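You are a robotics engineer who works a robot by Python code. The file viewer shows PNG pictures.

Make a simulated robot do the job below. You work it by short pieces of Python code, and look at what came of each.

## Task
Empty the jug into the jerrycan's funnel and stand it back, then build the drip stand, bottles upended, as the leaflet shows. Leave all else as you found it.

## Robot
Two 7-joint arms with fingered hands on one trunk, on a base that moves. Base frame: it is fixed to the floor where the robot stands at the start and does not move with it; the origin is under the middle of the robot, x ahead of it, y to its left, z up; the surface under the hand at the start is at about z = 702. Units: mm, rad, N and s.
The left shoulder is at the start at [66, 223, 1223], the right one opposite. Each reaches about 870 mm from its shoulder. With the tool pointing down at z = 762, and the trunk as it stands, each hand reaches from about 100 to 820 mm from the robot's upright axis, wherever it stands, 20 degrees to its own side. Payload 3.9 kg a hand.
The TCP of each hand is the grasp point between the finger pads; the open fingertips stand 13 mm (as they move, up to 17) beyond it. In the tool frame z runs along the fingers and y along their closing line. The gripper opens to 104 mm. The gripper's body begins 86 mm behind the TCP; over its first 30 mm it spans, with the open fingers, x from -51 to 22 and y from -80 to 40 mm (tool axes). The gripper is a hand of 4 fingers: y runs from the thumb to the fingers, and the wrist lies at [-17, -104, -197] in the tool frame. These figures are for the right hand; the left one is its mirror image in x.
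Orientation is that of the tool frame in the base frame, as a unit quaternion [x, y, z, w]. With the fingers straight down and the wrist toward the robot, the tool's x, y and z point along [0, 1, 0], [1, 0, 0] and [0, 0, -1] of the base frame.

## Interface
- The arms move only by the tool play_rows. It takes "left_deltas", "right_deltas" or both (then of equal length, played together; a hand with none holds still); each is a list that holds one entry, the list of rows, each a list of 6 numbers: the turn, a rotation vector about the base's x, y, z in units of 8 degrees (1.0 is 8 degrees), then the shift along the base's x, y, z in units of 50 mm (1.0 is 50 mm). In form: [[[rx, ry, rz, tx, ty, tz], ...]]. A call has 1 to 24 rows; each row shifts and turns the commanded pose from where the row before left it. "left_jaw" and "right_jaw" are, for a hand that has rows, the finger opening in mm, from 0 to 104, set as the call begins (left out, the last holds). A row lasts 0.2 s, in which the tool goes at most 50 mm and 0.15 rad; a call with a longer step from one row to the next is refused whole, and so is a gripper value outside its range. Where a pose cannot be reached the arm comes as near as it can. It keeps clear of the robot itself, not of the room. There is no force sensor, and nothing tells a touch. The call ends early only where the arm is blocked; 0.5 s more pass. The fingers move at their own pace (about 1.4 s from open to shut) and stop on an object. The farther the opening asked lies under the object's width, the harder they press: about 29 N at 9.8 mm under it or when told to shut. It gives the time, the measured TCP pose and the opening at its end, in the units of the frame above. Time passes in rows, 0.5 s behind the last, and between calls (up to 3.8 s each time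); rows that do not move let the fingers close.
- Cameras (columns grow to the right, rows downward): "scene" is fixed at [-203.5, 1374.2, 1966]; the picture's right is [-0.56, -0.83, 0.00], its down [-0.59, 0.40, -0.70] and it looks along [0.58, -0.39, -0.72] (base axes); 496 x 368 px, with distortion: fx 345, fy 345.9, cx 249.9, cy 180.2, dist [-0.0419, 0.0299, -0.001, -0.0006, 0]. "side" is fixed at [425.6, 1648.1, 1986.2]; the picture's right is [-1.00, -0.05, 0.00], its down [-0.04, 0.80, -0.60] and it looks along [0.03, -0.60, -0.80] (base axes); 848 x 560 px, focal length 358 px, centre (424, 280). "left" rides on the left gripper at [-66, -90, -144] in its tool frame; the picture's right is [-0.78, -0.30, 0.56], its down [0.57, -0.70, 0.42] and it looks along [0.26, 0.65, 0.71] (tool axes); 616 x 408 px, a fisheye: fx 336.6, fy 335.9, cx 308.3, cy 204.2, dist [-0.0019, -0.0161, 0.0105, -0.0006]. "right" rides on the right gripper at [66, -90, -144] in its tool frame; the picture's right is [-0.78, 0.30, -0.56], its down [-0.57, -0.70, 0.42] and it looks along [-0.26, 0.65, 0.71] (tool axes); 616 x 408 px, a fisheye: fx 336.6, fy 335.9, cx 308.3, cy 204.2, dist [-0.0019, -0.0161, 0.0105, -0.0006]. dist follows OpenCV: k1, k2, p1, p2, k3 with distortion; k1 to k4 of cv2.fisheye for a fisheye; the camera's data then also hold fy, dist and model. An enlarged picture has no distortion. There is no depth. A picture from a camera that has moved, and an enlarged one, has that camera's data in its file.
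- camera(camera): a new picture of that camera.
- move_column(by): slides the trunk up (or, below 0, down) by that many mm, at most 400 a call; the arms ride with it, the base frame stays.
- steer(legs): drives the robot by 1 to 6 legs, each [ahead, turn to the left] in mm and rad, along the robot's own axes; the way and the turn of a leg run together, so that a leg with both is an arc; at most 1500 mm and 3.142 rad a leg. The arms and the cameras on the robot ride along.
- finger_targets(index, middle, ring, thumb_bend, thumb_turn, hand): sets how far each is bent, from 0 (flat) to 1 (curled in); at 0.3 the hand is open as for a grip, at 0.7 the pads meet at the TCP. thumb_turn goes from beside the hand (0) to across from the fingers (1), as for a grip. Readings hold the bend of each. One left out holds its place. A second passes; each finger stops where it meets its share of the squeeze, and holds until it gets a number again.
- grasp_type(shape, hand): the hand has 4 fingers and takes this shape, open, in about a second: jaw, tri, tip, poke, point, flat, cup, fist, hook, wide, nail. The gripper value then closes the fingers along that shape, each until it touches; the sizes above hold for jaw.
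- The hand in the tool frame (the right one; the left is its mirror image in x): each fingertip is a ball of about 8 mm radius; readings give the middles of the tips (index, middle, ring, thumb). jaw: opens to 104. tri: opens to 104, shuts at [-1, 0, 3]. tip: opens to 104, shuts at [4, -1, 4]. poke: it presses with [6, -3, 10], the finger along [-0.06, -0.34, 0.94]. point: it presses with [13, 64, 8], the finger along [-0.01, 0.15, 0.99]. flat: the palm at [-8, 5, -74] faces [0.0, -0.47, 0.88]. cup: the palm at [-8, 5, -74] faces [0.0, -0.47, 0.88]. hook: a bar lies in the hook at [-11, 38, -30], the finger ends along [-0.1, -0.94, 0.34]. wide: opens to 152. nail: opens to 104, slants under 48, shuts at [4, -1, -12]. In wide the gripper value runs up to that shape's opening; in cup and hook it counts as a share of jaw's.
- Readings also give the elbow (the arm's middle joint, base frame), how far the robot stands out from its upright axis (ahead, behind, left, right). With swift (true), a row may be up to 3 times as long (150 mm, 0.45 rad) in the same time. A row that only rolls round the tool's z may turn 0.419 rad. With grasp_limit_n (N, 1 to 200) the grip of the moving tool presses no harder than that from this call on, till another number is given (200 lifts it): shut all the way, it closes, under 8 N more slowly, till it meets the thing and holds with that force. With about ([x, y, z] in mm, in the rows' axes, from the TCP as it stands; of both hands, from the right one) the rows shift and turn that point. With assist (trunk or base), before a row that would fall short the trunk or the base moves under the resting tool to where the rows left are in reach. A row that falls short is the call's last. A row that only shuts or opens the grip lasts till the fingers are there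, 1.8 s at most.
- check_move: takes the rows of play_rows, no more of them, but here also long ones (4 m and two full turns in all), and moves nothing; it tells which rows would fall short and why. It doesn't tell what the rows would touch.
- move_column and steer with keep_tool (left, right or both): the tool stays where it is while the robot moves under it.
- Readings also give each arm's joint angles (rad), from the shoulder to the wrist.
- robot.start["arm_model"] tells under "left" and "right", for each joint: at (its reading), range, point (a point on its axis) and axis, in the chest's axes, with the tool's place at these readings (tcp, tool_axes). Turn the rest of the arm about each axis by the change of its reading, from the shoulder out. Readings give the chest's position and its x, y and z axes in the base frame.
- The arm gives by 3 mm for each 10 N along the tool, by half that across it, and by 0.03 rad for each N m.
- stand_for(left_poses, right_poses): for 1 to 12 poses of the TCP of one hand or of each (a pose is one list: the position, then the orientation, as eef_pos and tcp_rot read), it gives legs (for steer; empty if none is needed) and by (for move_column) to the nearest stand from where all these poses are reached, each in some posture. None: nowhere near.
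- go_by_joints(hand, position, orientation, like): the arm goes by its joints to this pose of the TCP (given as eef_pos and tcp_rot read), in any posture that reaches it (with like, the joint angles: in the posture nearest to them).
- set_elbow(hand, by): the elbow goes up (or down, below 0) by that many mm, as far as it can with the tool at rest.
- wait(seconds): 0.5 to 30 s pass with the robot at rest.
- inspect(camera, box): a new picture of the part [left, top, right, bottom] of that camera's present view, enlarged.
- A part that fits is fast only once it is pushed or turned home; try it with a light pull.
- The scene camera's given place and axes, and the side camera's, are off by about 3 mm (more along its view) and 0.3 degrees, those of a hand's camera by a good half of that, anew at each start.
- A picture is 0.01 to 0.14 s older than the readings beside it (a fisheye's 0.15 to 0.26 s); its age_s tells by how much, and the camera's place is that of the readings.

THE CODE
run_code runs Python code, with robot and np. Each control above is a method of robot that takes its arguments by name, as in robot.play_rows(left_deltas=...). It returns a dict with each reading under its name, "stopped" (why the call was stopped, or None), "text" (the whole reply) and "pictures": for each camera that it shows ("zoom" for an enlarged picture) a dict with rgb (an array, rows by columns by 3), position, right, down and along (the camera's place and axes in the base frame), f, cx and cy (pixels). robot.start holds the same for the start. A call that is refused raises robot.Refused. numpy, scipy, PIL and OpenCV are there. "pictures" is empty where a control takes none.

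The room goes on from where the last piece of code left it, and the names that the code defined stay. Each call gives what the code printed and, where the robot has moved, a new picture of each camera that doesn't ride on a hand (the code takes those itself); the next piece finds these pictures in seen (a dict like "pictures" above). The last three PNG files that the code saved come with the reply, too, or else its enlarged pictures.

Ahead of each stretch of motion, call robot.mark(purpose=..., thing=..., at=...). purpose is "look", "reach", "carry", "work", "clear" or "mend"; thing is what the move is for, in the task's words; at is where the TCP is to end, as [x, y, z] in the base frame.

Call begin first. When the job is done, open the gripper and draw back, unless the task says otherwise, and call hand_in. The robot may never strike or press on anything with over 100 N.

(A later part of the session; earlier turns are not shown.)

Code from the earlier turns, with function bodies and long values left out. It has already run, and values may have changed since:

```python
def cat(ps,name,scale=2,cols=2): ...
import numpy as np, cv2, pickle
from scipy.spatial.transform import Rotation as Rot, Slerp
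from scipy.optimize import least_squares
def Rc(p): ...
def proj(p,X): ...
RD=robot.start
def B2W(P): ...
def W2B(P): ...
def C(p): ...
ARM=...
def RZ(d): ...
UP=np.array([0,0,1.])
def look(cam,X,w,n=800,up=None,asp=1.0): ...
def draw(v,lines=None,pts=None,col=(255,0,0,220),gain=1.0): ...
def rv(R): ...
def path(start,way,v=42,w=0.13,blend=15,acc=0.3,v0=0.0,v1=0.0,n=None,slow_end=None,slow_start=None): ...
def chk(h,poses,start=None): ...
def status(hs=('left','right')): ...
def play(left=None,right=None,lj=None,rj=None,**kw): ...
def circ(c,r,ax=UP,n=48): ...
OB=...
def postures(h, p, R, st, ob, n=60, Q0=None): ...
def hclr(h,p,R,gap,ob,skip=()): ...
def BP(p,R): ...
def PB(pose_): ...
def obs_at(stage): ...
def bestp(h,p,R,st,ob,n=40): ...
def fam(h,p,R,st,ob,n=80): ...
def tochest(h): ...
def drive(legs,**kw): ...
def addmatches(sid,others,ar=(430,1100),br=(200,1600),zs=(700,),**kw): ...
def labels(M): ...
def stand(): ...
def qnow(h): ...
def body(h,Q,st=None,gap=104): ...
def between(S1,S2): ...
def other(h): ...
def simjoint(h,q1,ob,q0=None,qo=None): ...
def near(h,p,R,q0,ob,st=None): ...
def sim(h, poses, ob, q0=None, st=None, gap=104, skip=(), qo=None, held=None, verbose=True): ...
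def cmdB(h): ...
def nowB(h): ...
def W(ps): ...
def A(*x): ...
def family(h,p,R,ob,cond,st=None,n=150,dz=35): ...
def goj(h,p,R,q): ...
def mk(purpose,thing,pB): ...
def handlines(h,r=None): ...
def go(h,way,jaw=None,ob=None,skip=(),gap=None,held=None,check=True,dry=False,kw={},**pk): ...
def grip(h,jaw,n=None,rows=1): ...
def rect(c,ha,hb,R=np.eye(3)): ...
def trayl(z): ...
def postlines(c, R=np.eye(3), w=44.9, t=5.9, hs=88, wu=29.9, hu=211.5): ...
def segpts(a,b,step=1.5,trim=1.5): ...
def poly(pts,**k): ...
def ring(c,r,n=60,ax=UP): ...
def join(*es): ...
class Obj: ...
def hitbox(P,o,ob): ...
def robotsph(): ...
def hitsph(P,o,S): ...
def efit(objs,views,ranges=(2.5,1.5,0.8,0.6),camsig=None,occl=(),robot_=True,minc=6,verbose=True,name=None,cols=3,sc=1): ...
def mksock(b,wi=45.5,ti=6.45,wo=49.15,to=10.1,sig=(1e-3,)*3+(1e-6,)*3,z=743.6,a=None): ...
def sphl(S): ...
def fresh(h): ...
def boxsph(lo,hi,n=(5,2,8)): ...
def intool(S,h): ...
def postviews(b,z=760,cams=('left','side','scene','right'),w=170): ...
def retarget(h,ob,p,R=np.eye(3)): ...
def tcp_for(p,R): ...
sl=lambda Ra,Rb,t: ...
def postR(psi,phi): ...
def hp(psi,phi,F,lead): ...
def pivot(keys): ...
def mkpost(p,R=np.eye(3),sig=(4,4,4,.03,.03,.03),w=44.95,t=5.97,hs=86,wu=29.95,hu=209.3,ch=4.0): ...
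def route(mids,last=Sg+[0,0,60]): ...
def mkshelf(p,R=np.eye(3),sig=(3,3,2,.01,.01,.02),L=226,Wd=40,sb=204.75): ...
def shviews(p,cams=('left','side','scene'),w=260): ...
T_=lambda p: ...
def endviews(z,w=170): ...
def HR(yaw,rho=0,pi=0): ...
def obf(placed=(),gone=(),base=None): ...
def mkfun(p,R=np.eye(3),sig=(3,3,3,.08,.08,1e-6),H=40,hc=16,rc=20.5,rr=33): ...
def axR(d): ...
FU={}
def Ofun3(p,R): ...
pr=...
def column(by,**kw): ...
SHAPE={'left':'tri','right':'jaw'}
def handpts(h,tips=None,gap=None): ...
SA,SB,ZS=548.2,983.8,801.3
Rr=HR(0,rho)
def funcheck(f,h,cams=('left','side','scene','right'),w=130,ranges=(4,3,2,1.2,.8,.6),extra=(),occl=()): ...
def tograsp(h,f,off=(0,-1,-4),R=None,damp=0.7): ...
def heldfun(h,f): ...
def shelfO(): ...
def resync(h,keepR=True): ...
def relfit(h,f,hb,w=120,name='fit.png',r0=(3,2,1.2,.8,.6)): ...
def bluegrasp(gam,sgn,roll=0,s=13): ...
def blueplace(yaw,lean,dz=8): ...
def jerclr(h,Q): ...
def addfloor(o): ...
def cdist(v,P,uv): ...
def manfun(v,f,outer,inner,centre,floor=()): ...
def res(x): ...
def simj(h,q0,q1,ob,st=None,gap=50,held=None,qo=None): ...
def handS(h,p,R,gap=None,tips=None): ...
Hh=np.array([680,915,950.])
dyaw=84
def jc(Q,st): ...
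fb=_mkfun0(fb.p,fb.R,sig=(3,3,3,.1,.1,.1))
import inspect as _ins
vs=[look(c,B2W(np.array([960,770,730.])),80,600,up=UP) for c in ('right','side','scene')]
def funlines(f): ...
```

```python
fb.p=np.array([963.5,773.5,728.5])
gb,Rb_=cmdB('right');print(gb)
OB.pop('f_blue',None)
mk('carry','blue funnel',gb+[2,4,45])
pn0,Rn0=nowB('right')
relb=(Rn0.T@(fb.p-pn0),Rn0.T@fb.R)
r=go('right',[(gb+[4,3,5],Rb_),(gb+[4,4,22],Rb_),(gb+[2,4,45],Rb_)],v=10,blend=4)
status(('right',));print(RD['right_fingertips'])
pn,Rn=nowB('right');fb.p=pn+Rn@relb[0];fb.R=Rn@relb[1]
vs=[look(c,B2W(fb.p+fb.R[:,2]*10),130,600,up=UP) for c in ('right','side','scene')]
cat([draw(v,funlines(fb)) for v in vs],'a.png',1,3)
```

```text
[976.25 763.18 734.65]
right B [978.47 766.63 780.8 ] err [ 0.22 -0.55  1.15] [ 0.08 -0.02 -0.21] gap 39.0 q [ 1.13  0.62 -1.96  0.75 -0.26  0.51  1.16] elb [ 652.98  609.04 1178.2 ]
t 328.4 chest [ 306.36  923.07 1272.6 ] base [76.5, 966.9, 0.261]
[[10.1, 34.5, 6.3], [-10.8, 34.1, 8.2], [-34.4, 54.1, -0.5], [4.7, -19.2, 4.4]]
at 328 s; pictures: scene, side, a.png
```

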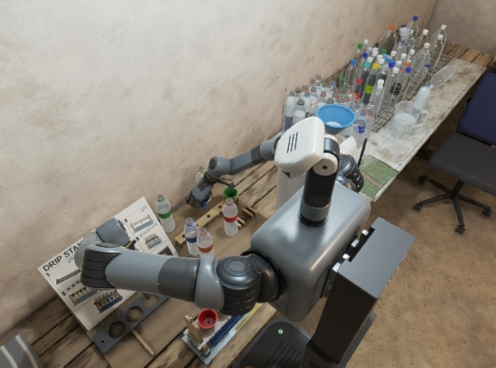

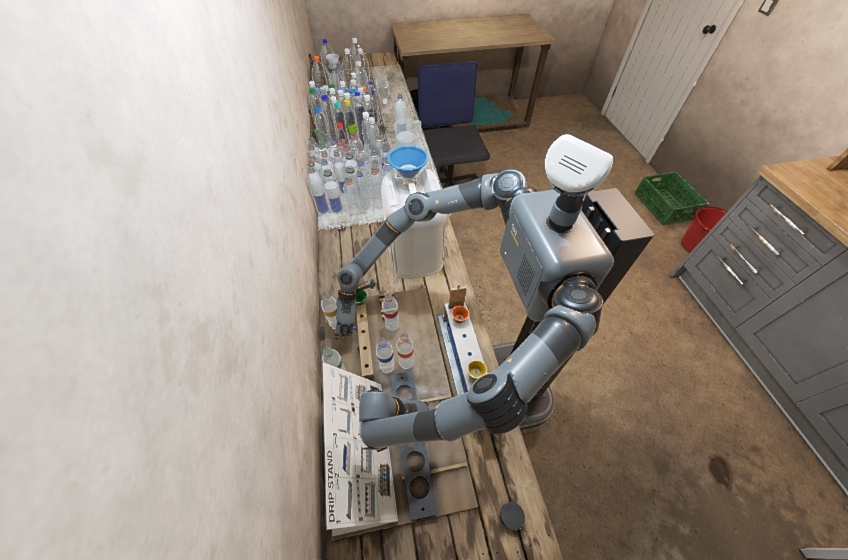

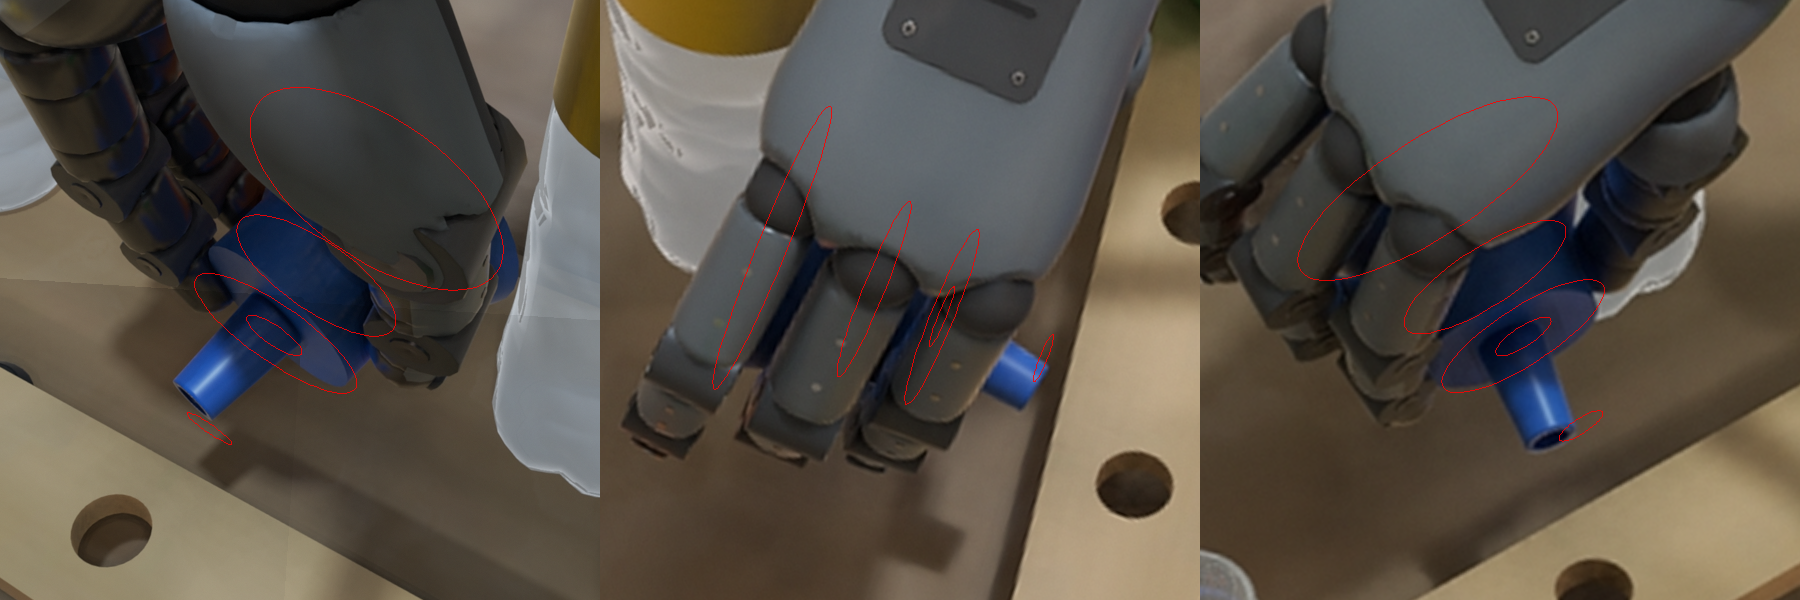

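```python
def rayB(v,uv):
    c=C(v);d=Rc(v)@np.array([(uv[0]-v['cx'])/v['f'],(uv[1]-v['cy'])/v['f'],1.]);o=W2B(c['position']);return o,(W2B(c['position']+d*100)-o)/np.linalg.norm(d*100)
def tri_(obs):
    def res(x): return np.concatenate([proj(C(v),B2W(x[None]))[0]-uv for v,uv in obs])
    s=least_squares(res,np.array([900,800,800.]));return s.x,s.fun.round(1)
tip,e=tri_([(vs[0],(195,398)),(vs[1],(434,388)),(vs[2],(352,437))]);print(tip,e)
cb,e=tri_([(vs[0],(281,320)),(vs[2],(310,332))]);print(cb,e,cb-tip)
ax=(cb-tip)/np.linalg.norm(cb-tip)
def Rax(ax):
    z=np.array([0,0,1.]);c=np.cross(z,ax);return Rot.from_rotvec(c/np.linalg.norm(c)*np.arccos(ax@z)).as_matrix()
fb=mkfun(tip+ax*24,Rax(ax),sig=(2,2,2,.08,.08,.08))
vs=funcheck(fb,'right',cams=('right','side','scene'),ranges=(2,1.5,1,.7))
cat([draw(v,funlines(fb)) for v in vs],'a.png',1,3)
```

```text
[944.75 783.19 767.38] [-7.4  8.7 -6.3 -5.4 -2.7 -3.3]
[969.53 776.19 773.88] [-1.6  3.2 -1.5 -3.2] [24.78 -7.    6.5 ]
[v0 o0 n99 0.15] [v1 o0 n8 0.30] [v2 o0 n97 0.05]
 obj 0 p [966.63 778.03 774.51] rot [18.69 71.44  1.08] +- [0.39 0.34 0.48] [4.28 1.15 1.21]
rim in tool [-25.42   5.02   1.89] axis [ 0.93 -0.23  0.28] spout tip [944.27 783.62 767.83]
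at 328 s; pictures: fit.png, a.png
```

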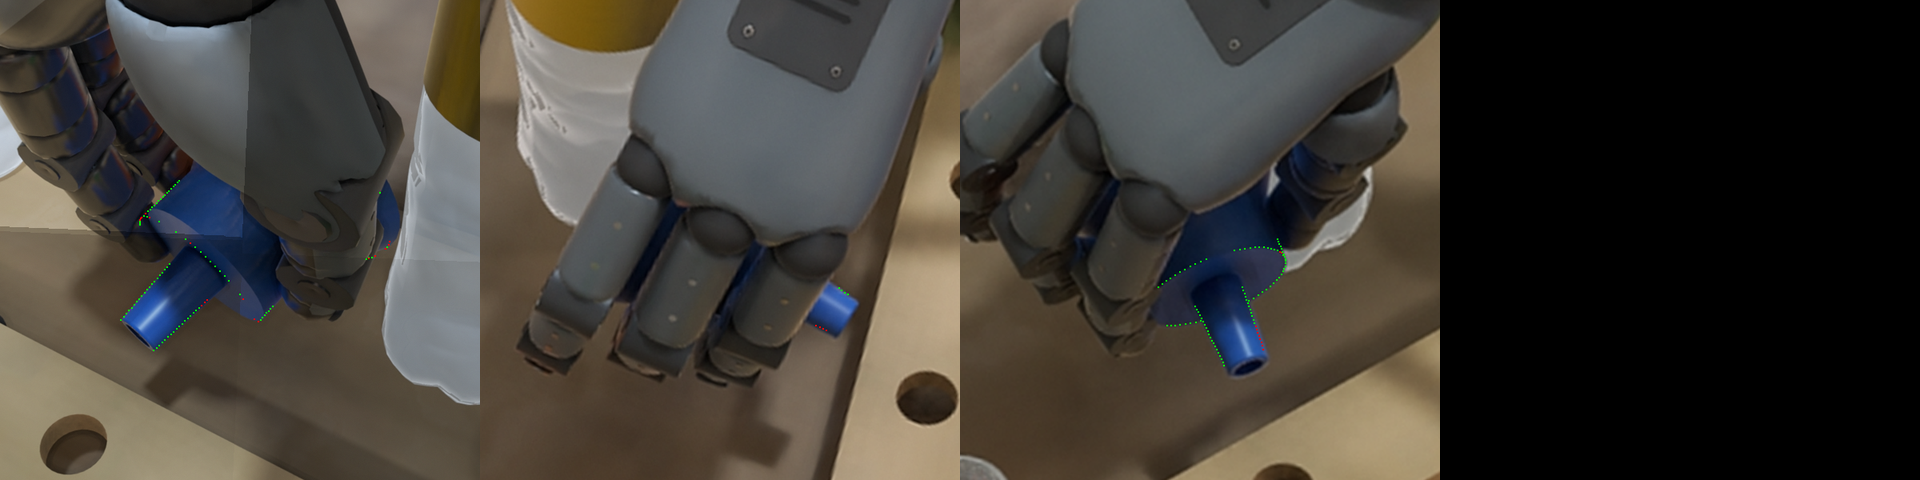

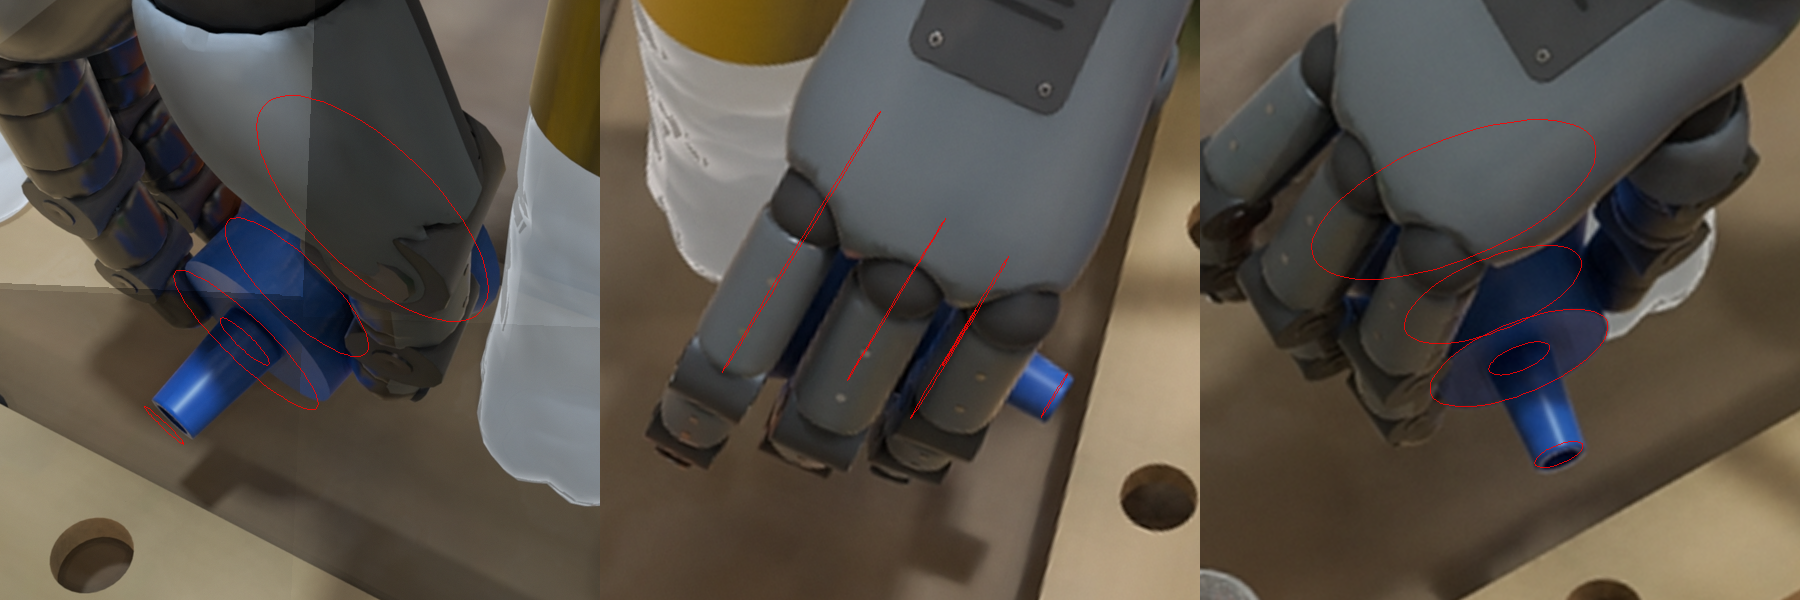

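```python
pc,Rc_=cmdB('right');pn,Rn=nowB('right')
relb=(Rn.T@(fb.p-pn),Rn.T@fb.R);print(relb[0],relb[1][:,2])
print('Hh',Hh,'dyaw',dyaw)
dyaw=88;Hh=np.array([680,915,950.]);Rh=RZ(dyaw)@Rb_
fp=Hh+Rh@relb[0];ax=Rh@relb[1][:,2];print(fp,ax)
wr=[(gb+[-20,4,215],Rb_),((840,830,1010),RZ(dyaw*.45)@Rb_),(Hh+[25,-15,35],RZ(dyaw*.92)@Rb_),(Hh,Rh)]
psr=path(cmdB('right'),[(np.array(p,float),R) for p,R in wr],v=34,blend=50)
Q=sim('right',psr,OB,gap=45,held=heldfun('right',fb))
print(len(psr),chk('right',W(psr)))
yl=-Rh[:,2];yl=yl-ax*(yl@ax);yl/=np.linalg.norm(yl)
Rl_=np.c_[np.cross(yl,-ax),yl,-ax];pl_=fp+ax*40-Rl_@[0,-1,-3]
pw,Rw=cmdB('left')
wl=[((740,1180,980),sl(Rw,Rl_,.5)),(pl_+ax*90,Rl_),(pl_,Rl_)]
psl=path(cmdB('left'),[(np.array(p,float),R) for p,R in wl],v=34,blend=40)
Ql=sim('left',psl,OB,gap=76)
print(len(psl),chk('left',W(psl)))
print(between(handS('left',pl_,Rl_,gap=76),handS('right',Hh,Rh,tips=np.array(RD['right_fingertips']))))
```

```text
[14.22 10.34  0.9 ] [-0.99 -0.13  0.02]
Hh [680. 915. 950.] dyaw 84
[668.24 903.52 943.69] [0.26 0.92 0.28]
right n=20 err 0.0 margin 0.48(q3@6) arm 50 jer@0 hand 18 b_yellow@0 other 225 self 209 held 4 b_yellow@0 qend [ 1.62  0.89 -1.99  1.83 -0.77  0.89  0.78]
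20 every row is in reach
right fingertips at the last pose, as now bent (base frame): [[406.0, 1042.0, 937.0], [404.0, 1063.0, 942.0], [382.0, 1081.0, 954.0], [459.0, 1051.0, 948.0]]
left n=19 err 0.0 margin 0.11(q6@8) arm 99 post1@18 hand 57 b_orange@18 other 243 self 238 qend [ 0.93  0.84 -1.87  1.47  0.37  1.45  0.38]
19 every row is in reach
left fingertips at the last pose, as now bent (base frame): [[416.0, 1056.0, 999.0], [437.0, 1055.0, 1001.0], [464.0, 1124.0, 967.0], [437.0, 1083.0, 909.0]]
8.376003825442321
at 328 s; pictures: scene, side
```

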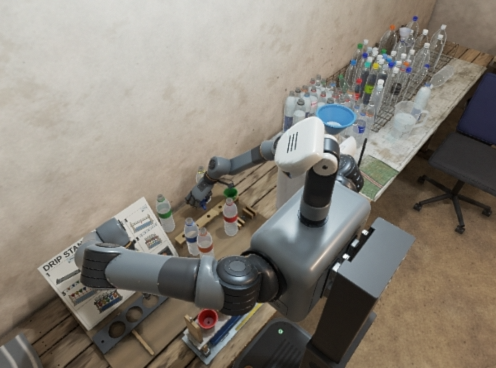

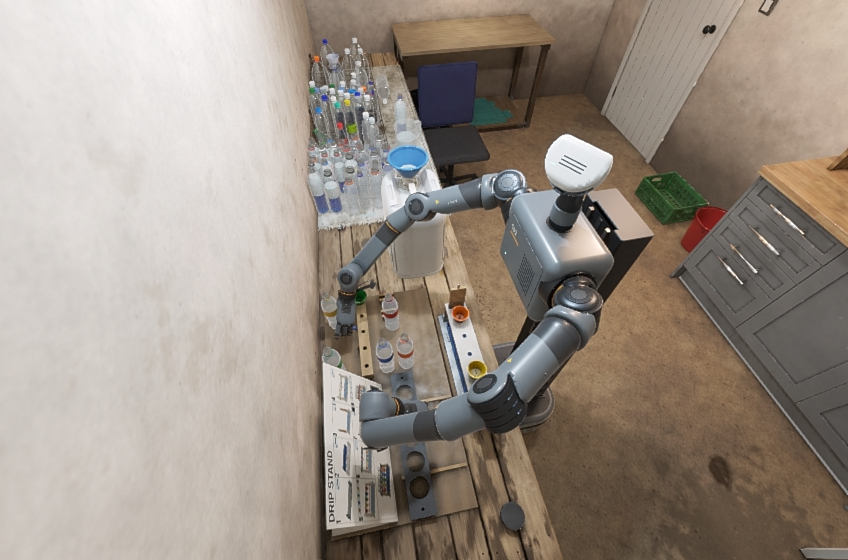

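```python
wl=[((740,1180,980),sl(Rw,Rl_,.5)),(pl_+ax*110,Rl_),(pl_+ax*50,Rl_)]
psl=path(cmdB('left'),[(np.array(p,float),R) for p,R in wl],v=34,blend=40,n=len(psr)+2)
print(len(psl),[round(float(between(handS('left',*psl[i],gap=76),handS('right',*psr[min(i,len(psr)-1)],tips=np.array(RD['right_fingertips']))))) for i in range(len(psl))])
mk('carry','blue funnel',Hh)
r=play(left=W(psl),right=W(psr),lj=76)
status();print(RD['right_fingertips'])
pn,Rn=nowB('right');fb.p=pn+Rn@relb[0];fb.R=Rn@relb[1]
vs=[look(c,B2W(fb.p+fb.R[:,2]*15),150,600,up=UP) for c in ('right','left','side','scene')]
cat([draw(v,funlines(fb)) for v in vs],'a.png',.8,4)
```

```text
22 [385, 382, 378, 375, 370, 364, 348, 328, 303, 275, 247, 219, 186, 155, 128, 106, 93, 78, 58, 43, 34, 31]
left B [688.66 983.7  970.8 ] err [-2.17  0.01  1.94] [ 0.27 -0.17 -0.05] gap 77.5 q [ 0.95  0.94 -1.9   1.48  0.36  1.53  0.41] elb [ 581.82 1338.41 1178.8 ]
right B [681.02 917.28 949.3 ] err [ 1.02  2.28 -0.7 ] [-0.05 -0.17 -0.26] gap 38.9 q [ 1.64  0.87 -2.01  1.83 -0.75  0.87  0.78] elb [ 662.64  588.61 1339.6 ]
t 333.1 chest [ 306.46  923.04 1272.5 ] base [76.5, 966.9, 0.261]
[[10.1, 34.5, 6.3], [-10.8, 34.1, 8.2], [-34.4, 54.1, -0.5], [4.7, -19.2, 4.4]]
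at 333 s; pictures: scene, side, a.png
```

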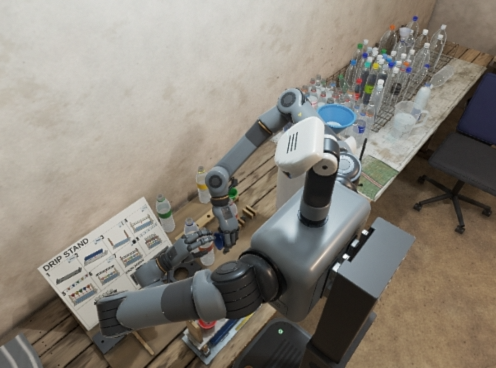

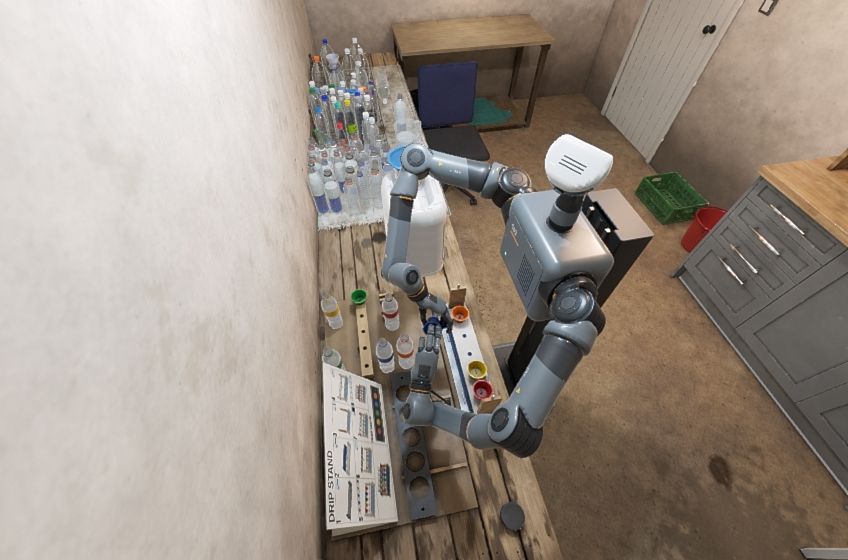

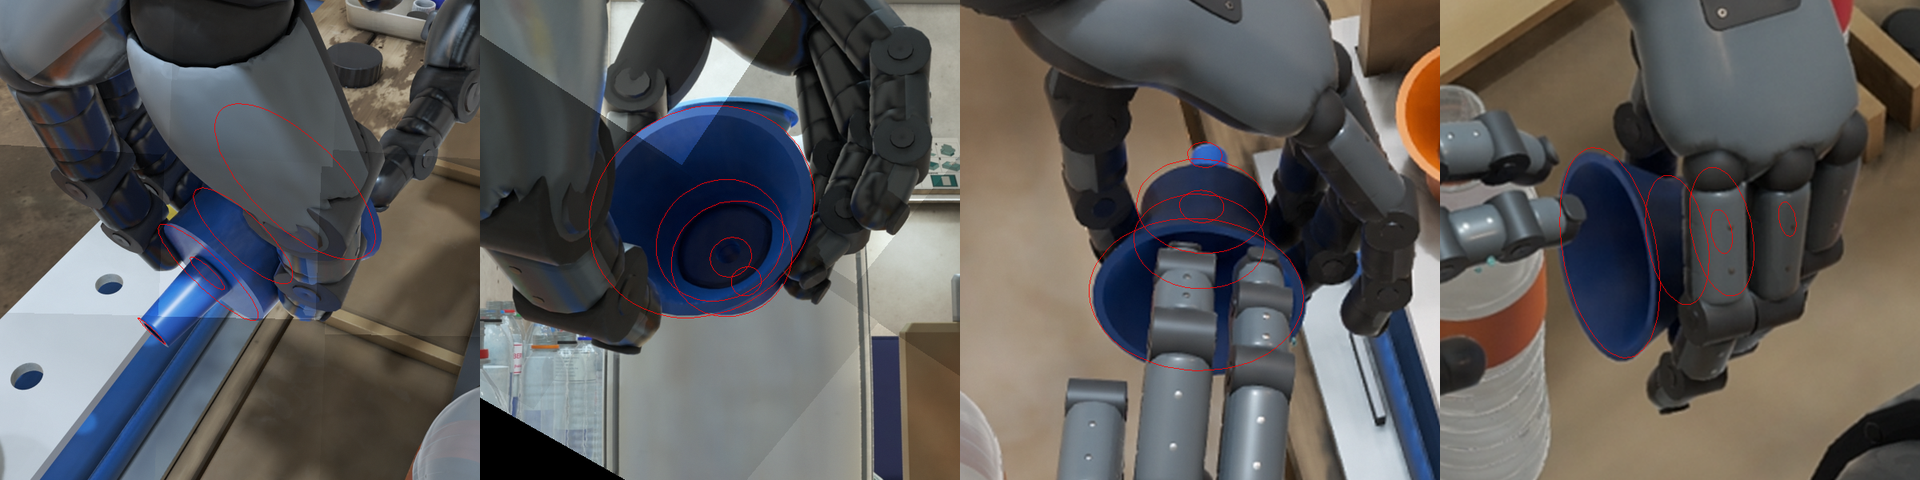

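```python
fb.sig=np.array([2,2,2,.05,.05,.05])
vs=funcheck(fb,'left',cams=('left','side','scene','right'),ranges=(2,1.5,1,.7))
ax=fb.R[:,2];yl=Rl_[:,1]-ax*(Rl_[:,1]@ax);yl/=np.linalg.norm(yl);Rl2=np.c_[np.cross(yl,-ax),yl,-ax]
print(np.degrees(rv(Rl2@Rl_.T)))
pl2,_=tograsp('left',fb,(0,-1,-2.5),Rl2);print(pl2,pl_)
print(between(handS('left',pl2,Rl2,gap=76),handS('right',*nowB('right'),tips=np.array(RD['right_fingertips']))))
print(RD['left_fingertips'])
```

```text
[v0 o0 n147 0.17] [v1 o0 n221 0.10] [v2 o0 n199 0.06] [v3 o0 n154 0.13]
 obj 0 p [668.86 907.5  943.09] rot [-40.28  69.74  73.83] +- [0.19 0.22 0.33] [0.15 0.55 0.16]
rim in tool [ 1.67 -4.7  43.34] axis [0.27 0.92 0.28] spout tip [662.35 885.38 936.43]
[ 0.    0.17 -0.56]
[680.39 941.82 953.09] [677.75 937.48 954.95]
11.167949764913072
[[-11.0, 45.8, 3.7], [10.6, 45.3, 2.9], [30.0, -6.7, -54.2], [0.0, -47.1, 2.9]]
at 333 s; pictures: fit.png
```

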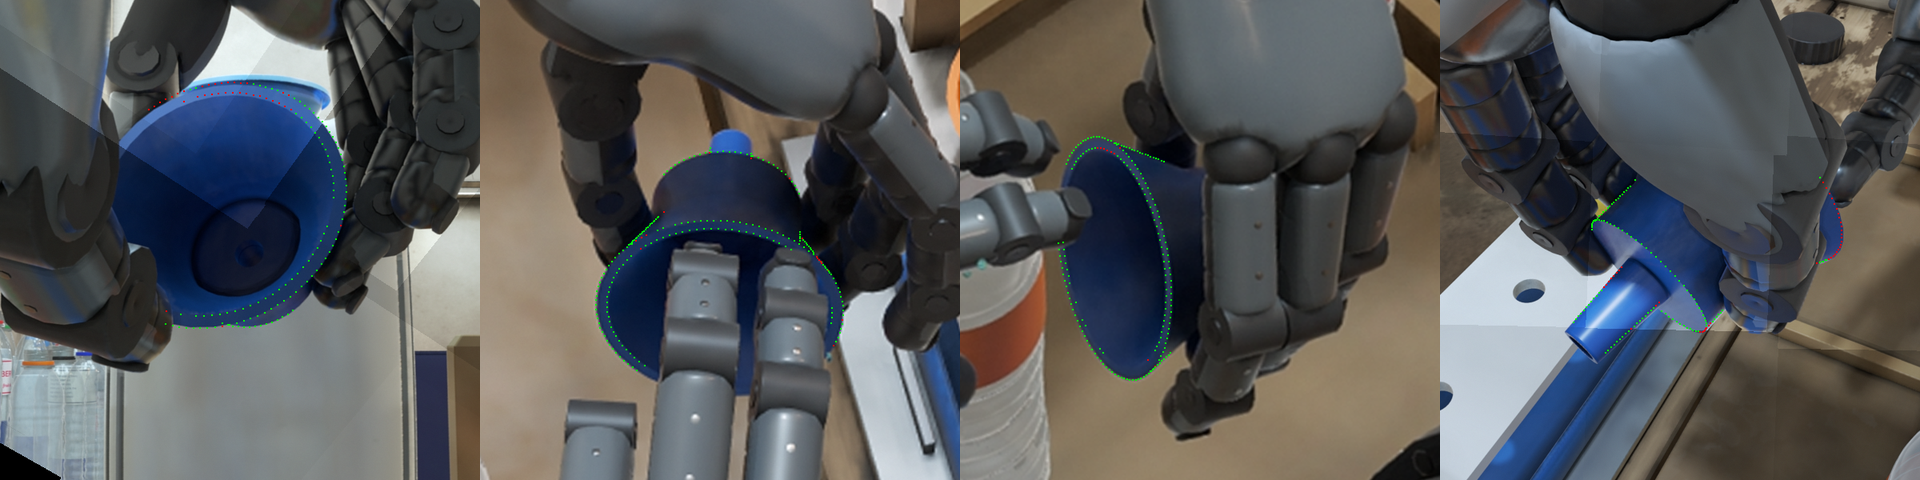

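```python
mk('reach','blue funnel',pl2)
r=go('left',[(pl2+ax*22,Rl2),(pl2,Rl2)],v=13,blend=8)
status()
vs=funcheck(fb,'left',cams=('left','side','scene','right'),ranges=(2,1.5,1,.7))
cat([draw(v,handlines('left')) for v in vs],'a.png',.8,4)
```

```text
left B [679.33 942.01 953.4 ] err [-1.06  0.2   0.31] [ 0.22 -0.25  0.02] gap 77.5 q [ 0.93  0.84 -1.88  1.45  0.36  1.47  0.38] elb [ 591.99 1315.9  1158.6 ]
right B [680.9 917.2 949.4] err [ 0.9  2.2 -0.6] [-0.05 -0.17 -0.26] gap 38.9 q [ 1.64  0.87 -2.01  1.83 -0.75  0.87  0.78] elb [ 662.64  588.61 1339.6 ]
t 334.9 chest [ 306.27  923.09 1272.5 ] base [76.5, 966.9, 0.261]
[v0 o0 n147 0.09] [v1 o0 n60 0.08] [v2 o0 n122 0.05] [v3 o0 n153 0.05]
 obj 0 p [668.8  907.76 943.65] rot [-40.24  69.61  73.55] +- [0.2  0.22 0.32] [0.78 2.63 0.8 ]
rim in tool [-0.25  0.63 -2.88] axis [0.27 0.92 0.28] spout tip [662.23 885.67 936.97]
at 335 s; pictures: scene, side, fit.png, a.png
```

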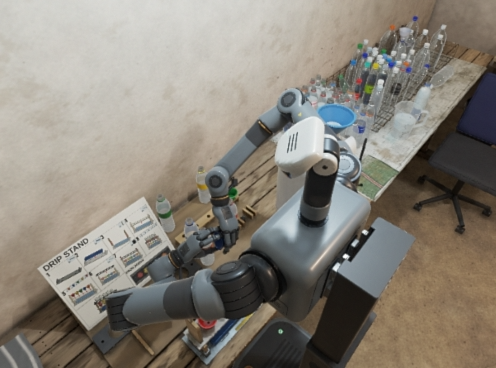

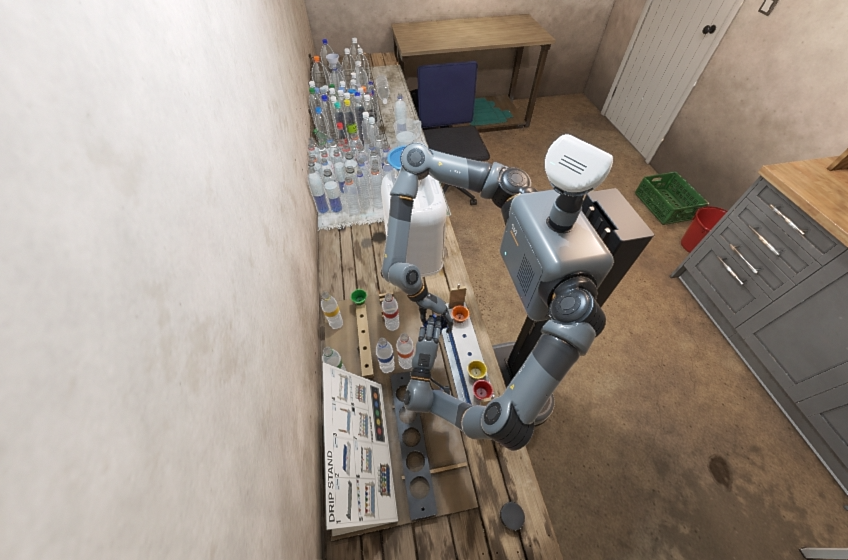

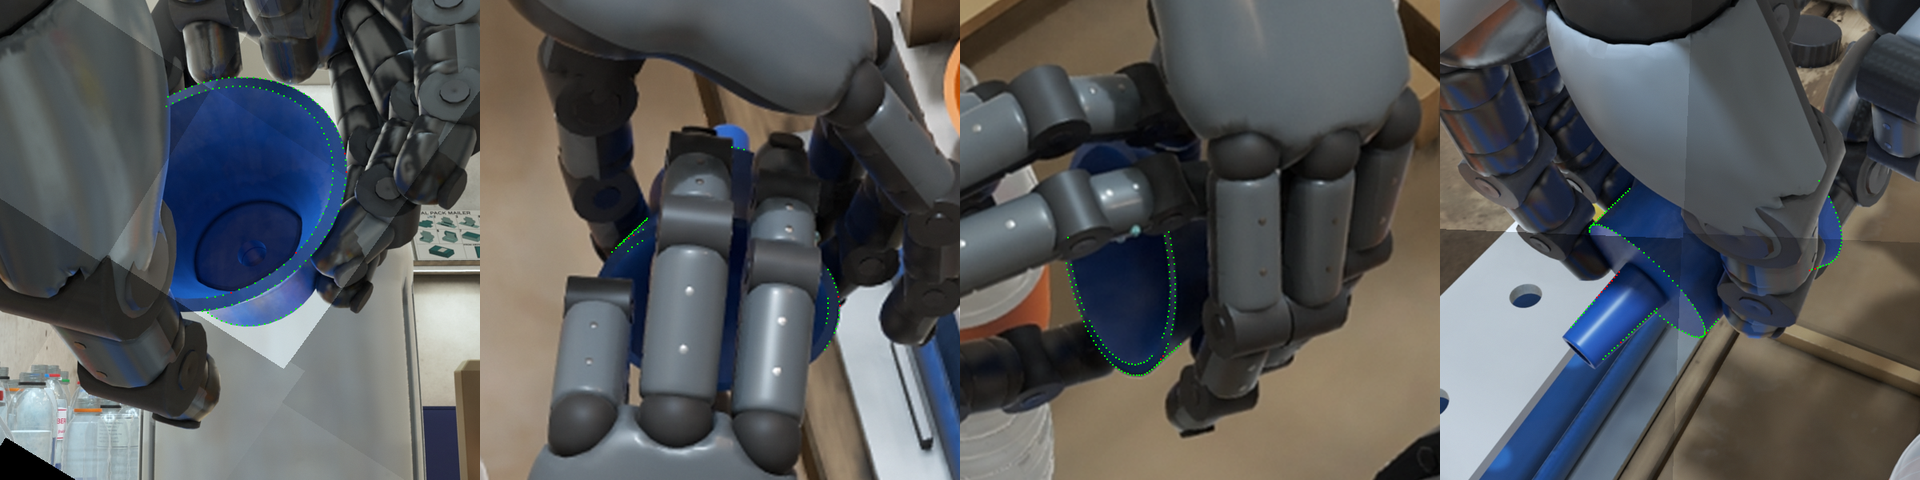

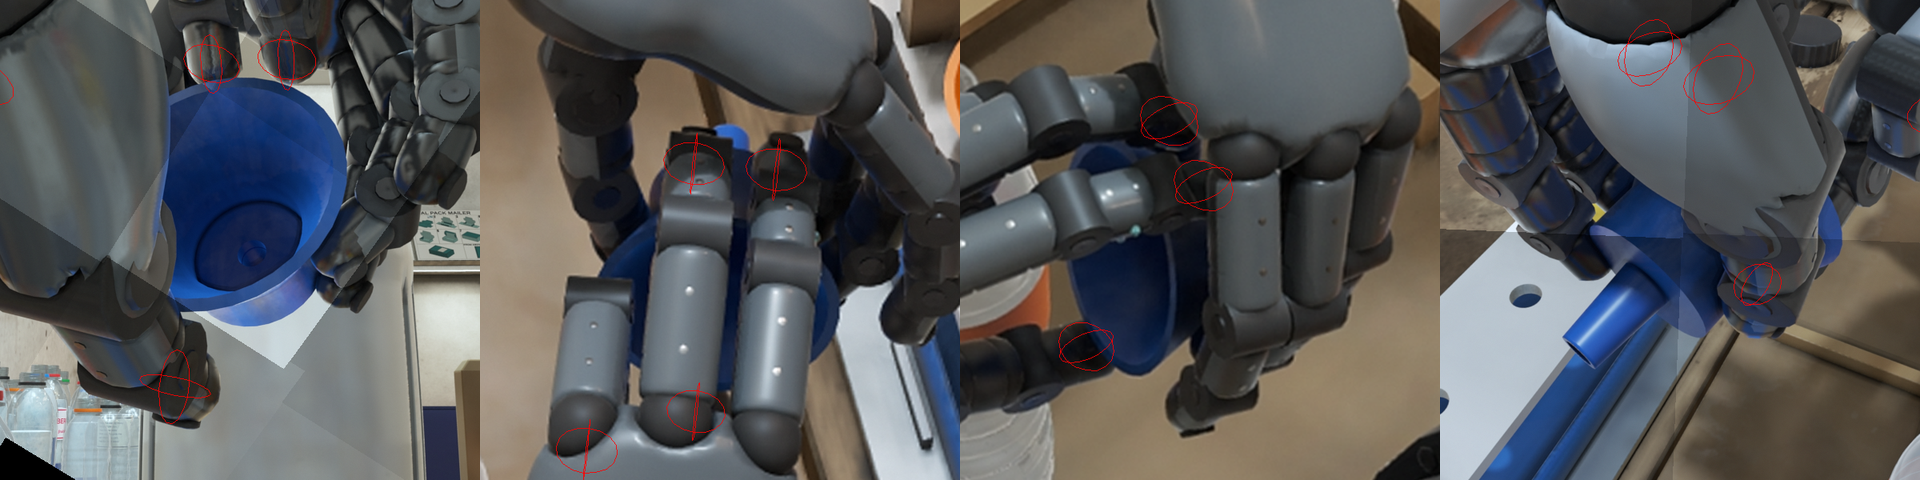

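```python
mk('reach','blue funnel',pl2)
r=grip('left',0,7)
vs=funcheck(fb,'left',cams=('left','side','scene','right'),ranges=(2,1.5,1,.7))
pr,Rr=cmdB('right');G=np.array(FU['green'])[:3];print(FU['green'])
SHAPE['right']='tri'
for yaw in (110,84,60,30,0,-30,-60,-75):
  for tilt in (0,):
    Rg=HR(yaw);y0=172
    w=[(pr-ax*70+[0,0,25],Rr),((800,760,1030),RZ((yaw-y0)*.5)@sl(Rr,HR(y0),.5)),(G+[0,0,150],Rg),(G+[0,0,3],Rg)]
    ps=path(cmdB('right'),[(np.array(p,float),R) for p,R in w],v=40,blend=40)
    print(yaw,end=' ');Q=sim('right',ps,OB,gap=76,skip=('f_green',))
```

```text
left gap 53.2 tips [[-10.0, 33.4, 3.6], [10.7, 32.7, 3.5], [29.7, -6.7, -57.9], [0.0, -36.7, 3.2]] bend [0.51, 0.51, 0.98, 0.49, 1.0]
[v0 o0 n106 0.08] [v1 o0 n86 0.08] [v2 o0 n100 0.05] [v3 o0 n154 0.06]
 obj 0 p [668.89 908.41 943.99] rot [-40.73  70.51  72.9 ] +- [0.2  0.22 0.32] [0.79 2.63 0.78]
rim in tool [-0.38  0.17 -4.02] axis [0.28 0.92 0.26] spout tip [662.21 886.23 937.72]
Traceback (most recent call last):
  File "code163", line 4, in <module>
    pr,Rr=cmdB('right');G=np.array(FU['green'])[:3];print(FU['green'])
                          ~~~~~~~~~~~~~~~~~~~~~^^^^
IndexError: too many indices for array: array is 0-dimensional, but 1 were indexed
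at 337 s; pictures: scene, side, fit.png
```

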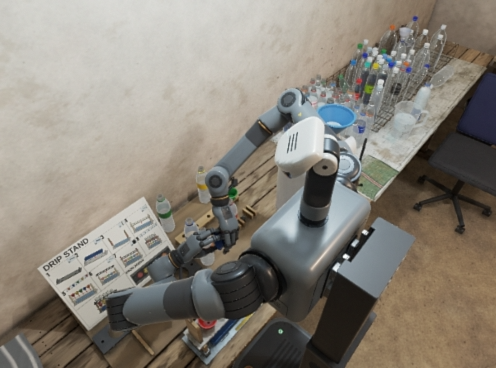

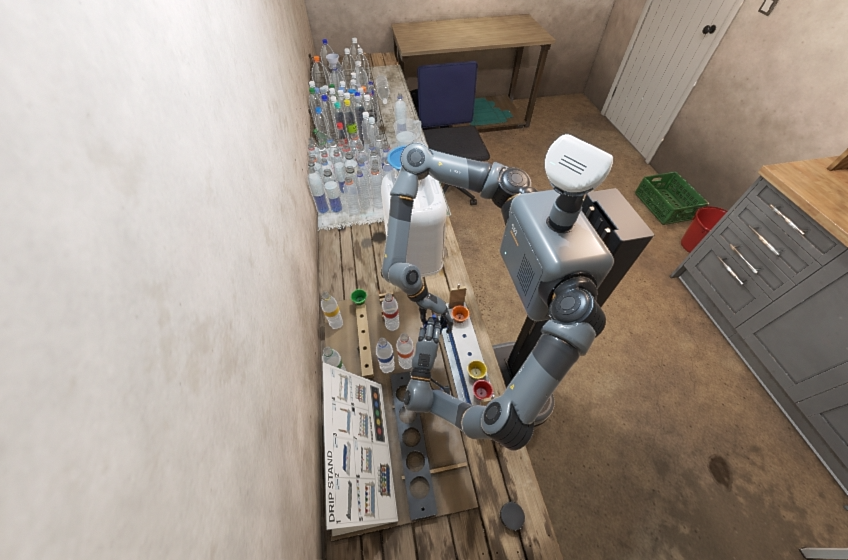

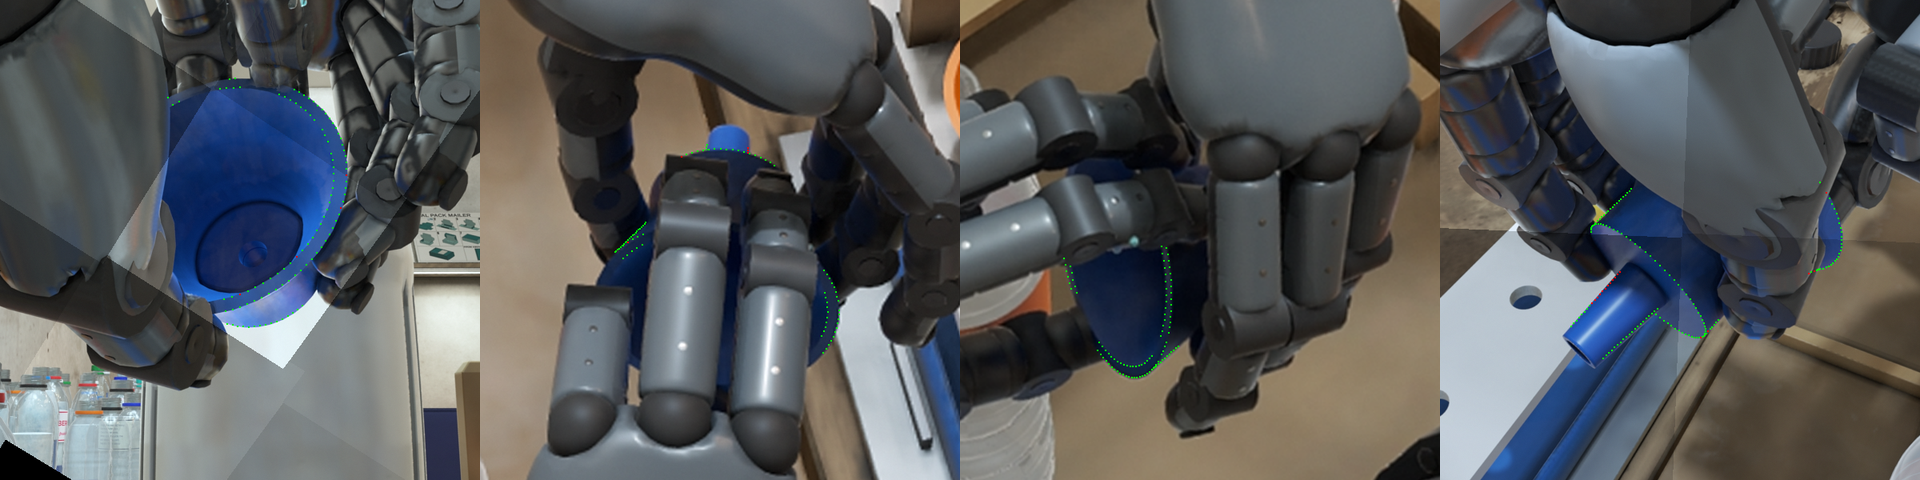

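```python
pr,Rr=cmdB('right');fg=FU['green'];G=fg.p+fg.R[:,2]*40;print(G)
SHAPE['right']='tri'
for yaw in (110,84,60,30,0,-30,-60,-75):
    Rg=HR(yaw);y0=172
    w=[(pr-ax*70+[0,0,25],Rr),((760,800,1030),RZ((yaw-y0)*.33)@sl(Rr,HR(y0),.5)),((860,700,1030),HR(y0+(yaw-y0)*.7)),(G+[0,0,150],Rg),(G+[0,0,3],Rg)]
    ps=path(cmdB('right'),[(np.array(p,float),R) for p,R in w],v=40,blend=40)
    print(yaw,end=' ');Q=sim('right',ps,OB,gap=76,skip=('f_green',))
    for y2 in ((172,185,160) if yaw>20 else (-175,)):
        w=[(G+[0,0,150],Rg),((760,800,1020),HR((yaw+y2)/2)),((SA,SB,950),HR(y2)),((SA,SB,ZS+36),HR(y2))]
        ps2=path(ps[-1],[(np.array(p,float),R) for p,R in w],v=40,blend=40)
        print('    ',y2,end=' ');sim('right',ps2,obf(('blue',),('green',)),q0=Q[-1],gap=70,qo=[1.47,.94,-2.15,1.19,-.88,1.46,.21])
```

```text
[920.36 644.56 782.58]
110 right n=18 err 32.8 margin 0.03(q3@15) arm 9 jer@14 hand 39 b_red@17 other -10 self 197 qend [ 1.01  0.47 -2.54  0.09  0.33  1.47  0.7 ]
     172 right n=22 err 29.5 margin 0.03(q3@0) arm 8 jer@1 hand 21 s_yellow@21 other 161 self 119 qend [ 1.59  0.28 -2.18  1.63 -0.62  0.75  1.04]
     185 right n=22 err 29.5 margin 0.03(q3@0) arm 8 jer@1 hand 23 s_yellow@21 other 143 self 118 qend [ 1.61  0.2  -2.17  1.56 -0.66  0.89  0.93]
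     160 right n=22 err 29.5 margin 0.03(q3@0) arm 8 jer@1 hand 20 s_yellow@20 other 181 self 118 qend [ 1.57  0.35 -2.19  1.7  -0.59  0.62  1.15]
84 right n=20 err 0.0 margin 0.43(q3@12) arm -28 jer@18 hand 30 rack@19 other -10 self 196 qend [ 1.04  0.7  -2.11  0.48  0.06  1.07  1.  ]
     172 right n=22 err 0.0 margin 0.43(q3@7) arm -28 jer@0 hand 21 s_yellow@21 other 161 self 119 qend [ 1.53  0.3  -2.12  1.61 -0.72  0.8   1.11]
     185 right n=23 err 0.0 margin 0.43(q3@7) arm -28 jer@0 hand 23 s_yellow@22 other 143 self 119 qend [ 1.55  0.23 -2.11  1.55 -0.76  0.93  0.98]
     160 right n=22 err 0.0 margin 0.43(q3@21) arm -28 jer@0 hand 20 s_yellow@20 other 181 self 119 qend [ 1.52  0.37 -2.14  1.68 -0.7   0.66  1.22]
60 right n=23 err 0.0 margin 0.41(q3@15) arm -44 jer@22 hand 29 b_yellow@22 other -11 self 195 qend [ 1.07  0.93 -2.01  0.96  0.06  0.59  1.22]
     172 right n=24 err 0.0 margin 0.40(q3@8) arm -37 jer@0 hand 21 s_yellow@23 other 161 self 119 qend [ 1.54  0.3  -2.13  1.62 -0.72  0.8   1.1 ]
     185 right n=26 err 0.0 margin 0.41(q3@8) arm -37 jer@0 hand 23 s_yellow@25 other 143 self 119 qend [ 1.55  0.23 -2.12  1.55 -0.75  0.93  0.98]
     160 right n=23 err 0.0 margin 0.39(q3@8) arm -37 jer@0 hand 20 s_yellow@21 other 181 self 119 qend [ 1.52  0.37 -2.14  1.68 -0.69  0.66  1.22]
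30 right n=27 err 0.0 margin 0.30(q3@20) arm -41 jer@25 hand 24 b_yellow@26 other -11 self 194 qend [ 1.    1.06 -1.85  1.24 -0.14  0.11  1.73]
     172 right n=28 err 0.0 margin 0.29(q3@5) arm -41 jer@0 hand 21 s_yellow@27 other 161 self 118 qend [ 1.53  0.31 -2.12  1.61 -0.73  0.8   1.11]
     185 right n=29 err 0.0 margin 0.30(q3@5) arm -41 jer@0 hand 23 s_yellow@28 other 143 self 116 qend [ 1.54  0.23 -2.1   1.55 -0.77  0.94  0.99]
     160 right n=26 err 0.0 margin 0.29(q3@5) arm -41 jer@0 hand 20 s_yellow@24 other 181 self 117 qend [ 1.52  0.37 -2.14  1.68 -0.7   0.66  1.22]
0 right n=31 err 30.1 margin 0.03(q3@22) arm 9 jer@27 hand 21 b_red@30 other -11 self 193 qend [ 1.43  0.88 -2.52  1.36 -0.28 -0.28  2.79]
     -175 right n=32 err 262.4 margin 0.03(q5@19) arm 14 jer@0 hand -19 s_orange@31 other 194 self 93 qend [ 1.57  0.52 -2.32  1.92  2.83 -0.47  2.97]
-30 right n=35 err 88.7 margin 0.03(q3@22) arm 31 jer@27 hand 23 jer@27 other -11 self 192 qend [ 1.4   0.85 -2.38  1.52  0.52 -0.69  2.44]
     -175 right n=28 err 262.0 margin 0.03(q7@11) arm 45 jer@0 hand -19 s_orange@27 other 207 self 108 qend [ 1.57  0.52 -2.32  1.92  2.83 -0.47  2.97]
-60 right n=38 err 121.4 margin 0.03(q3@17) arm 28 jer@27 hand 20 jer@27 other -11 self 192 qend [ 1.44  0.68 -2.36  1.44  1.04 -0.92  2.58]
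     -175 right n=24 err 261.6 margin 0.03(q5@13) arm 39 b_red@0 hand -19 s_orange@23 other 223 self 123 qend [ 1.57  0.52 -2.32  1.92  2.83 -0.47  2.97]
-75 right n=40 err 131.4 margin 0.03(q3@19) arm 33 jer@27 hand 26 jer@27 other -11 self 191 qend [ 1.43  0.61 -2.31  1.34  1.28 -1.03  2.63]
     -175 right n=23 err 262.1 margin 0.03(q5@11) arm 48 b_red@0 hand -19 s_orange@22 other 231 self 136 qend [ 1.57  0.52 -2.32  1.92  2.83 -0.47  2.97]
at 337 s; pictures: none, as the robot has not moved
```

```python
print(stand(),ARM['right']['rng'])
```

```text
(np.float64(306.2673200578977), np.float64(923.0918202782176), np.float64(1272.4999999999998), np.float64(1.0493289420430478)) [[-1.15  2.97]
 [-0.4   2.57]
 [-2.57  2.57]
 [ 0.03  2.51]
 [-2.86  2.86]
 [-2.01  2.01]
 [-3.    3.  ]]
at 337 s; pictures: none, as the robot has not moved
```

```python
ob=obf(('blue',),('green',));st0=stand()
for dz in (0,60,120):
  st=(st0[0],st0[1],st0[2]+dz,st0[3]);print('dz',dz)
  for yaw in (120,100,84,60,30,0,-30,-60,-90):
    o=postures('right',G+[0,0,3],HR(yaw),st,ob,50)
    print('  ',yaw,hclr('right',G+[0,0,3],HR(yaw),76,ob),[(x[:4],x[5].round(2).tolist()) for x in o[:1]])
```

```text
dz 0
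   120 (30, 'rack') []
   100 (30, 'rack') []
   84 (30, 'rack') [((np.float64(20.0), np.float64(0.24), 20, 'jer'), [0.94, 0.13, 1.66, 0.62, 2.62, 1.53, 0.87])]
   60 (29, 'b_yellow') [((np.float64(34.0), np.float64(0.34), 36, 'jer'), [1.21, -0.06, 2.22, 1.1, 2.38, 1.35, 0.86])]
   30 (24, 'b_yellow') [((np.float64(23.0), np.float64(0.23), 24, 'jer'), [0.51, -0.18, 0.67, 1.28, 0.14, -1.23, -1.01])]
   0 (21, 'b_red') [((np.float64(40.0), np.float64(0.4), 44, 'post2'), [0.23, 0.0, 0.13, 1.4, 0.01, -0.97, -0.05])]
   -30 (32, 'rack') [((np.float64(48.0), np.float64(0.55), 48, 'b_red'), [0.22, 0.15, -0.17, 1.34, -0.29, -1.07, 0.88])]
   -60 (25, 'b_red') [((np.float64(33.0), np.float64(0.35), 33, 'b_red'), [1.42, 0.65, -2.22, 1.07, -1.85, 0.91, -1.02])]
   -90 (10, 'b_yellow') [((np.float64(55.0), np.float64(0.58), 55, 'jer'), [1.05, 0.6, -1.4, 0.8, -2.24, 1.43, -0.97])]
dz 60
   120 (30, 'rack') []
   100 (30, 'rack') []
   84 (30, 'rack') []
   60 (29, 'b_yellow') [((np.float64(22.0), np.float64(0.36), 22, 'jer'), [1.03, 0.06, 2.21, 0.76, 2.4, 1.2, 0.91])]
   30 (24, 'b_yellow') [((np.float64(23.0), np.float64(0.28), 23, 'jer'), [0.53, -0.12, 0.7, 1.05, 0.2, -1.06, -1.08])]
   0 (21, 'b_red') [((np.float64(48.0), np.float64(0.55), 48, 'jer'), [0.23, 0.15, -0.05, 1.2, 0.09, -0.77, 0.12])]
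   -30 (32, 'rack') [((np.float64(46.0), np.float64(0.46), 48, 'b_red'), [1.25, 0.69, -2.11, 1.04, -2.26, 0.6, -1.22])]
   -60 (25, 'b_red') [((np.float64(33.0), np.float64(0.59), 33, 'b_red'), [0.4, 0.19, -0.41, 0.94, -0.33, -1.21, 1.63])]
   -90 (10, 'b_yellow') [((np.float64(53.0), np.float64(0.6), 53, 'b_red'), [0.82, 0.39, -1.29, 0.76, 0.64, -1.41, 2.36])]
dz 120
   120 (30, 'rack') []
   100 (30, 'rack') []
   84 (30, 'rack') []
   60 (29, 'b_yellow') []
   30 (24, 'b_yellow') [((np.float64(22.0), np.float64(0.4), 22, 'jer'), [0.62, -0.01, 0.76, 0.69, 0.26, -0.84, -1.2])]
   0 (21, 'b_red') [((np.float64(49.0), np.float64(0.53), 49, 'jer'), [0.32, 0.12, -0.04, 0.9, 0.09, -0.56, 0.1])]
   -30 (32, 'rack') [((np.float64(48.0), np.float64(0.76), 48, 'b_red'), [0.39, 0.36, -0.7, 0.85, -0.14, -0.74, 1.42])]
   -60 (25, 'b_red') [((np.float64(33.0), np.float64(0.47), 33, 'b_red'), [0.53, 0.07, -0.27, 0.5, -0.52, -0.95, 1.74])]
   -90 (10, 'b_yellow') []
at 337 s; pictures: none, as the robot has not moved
```

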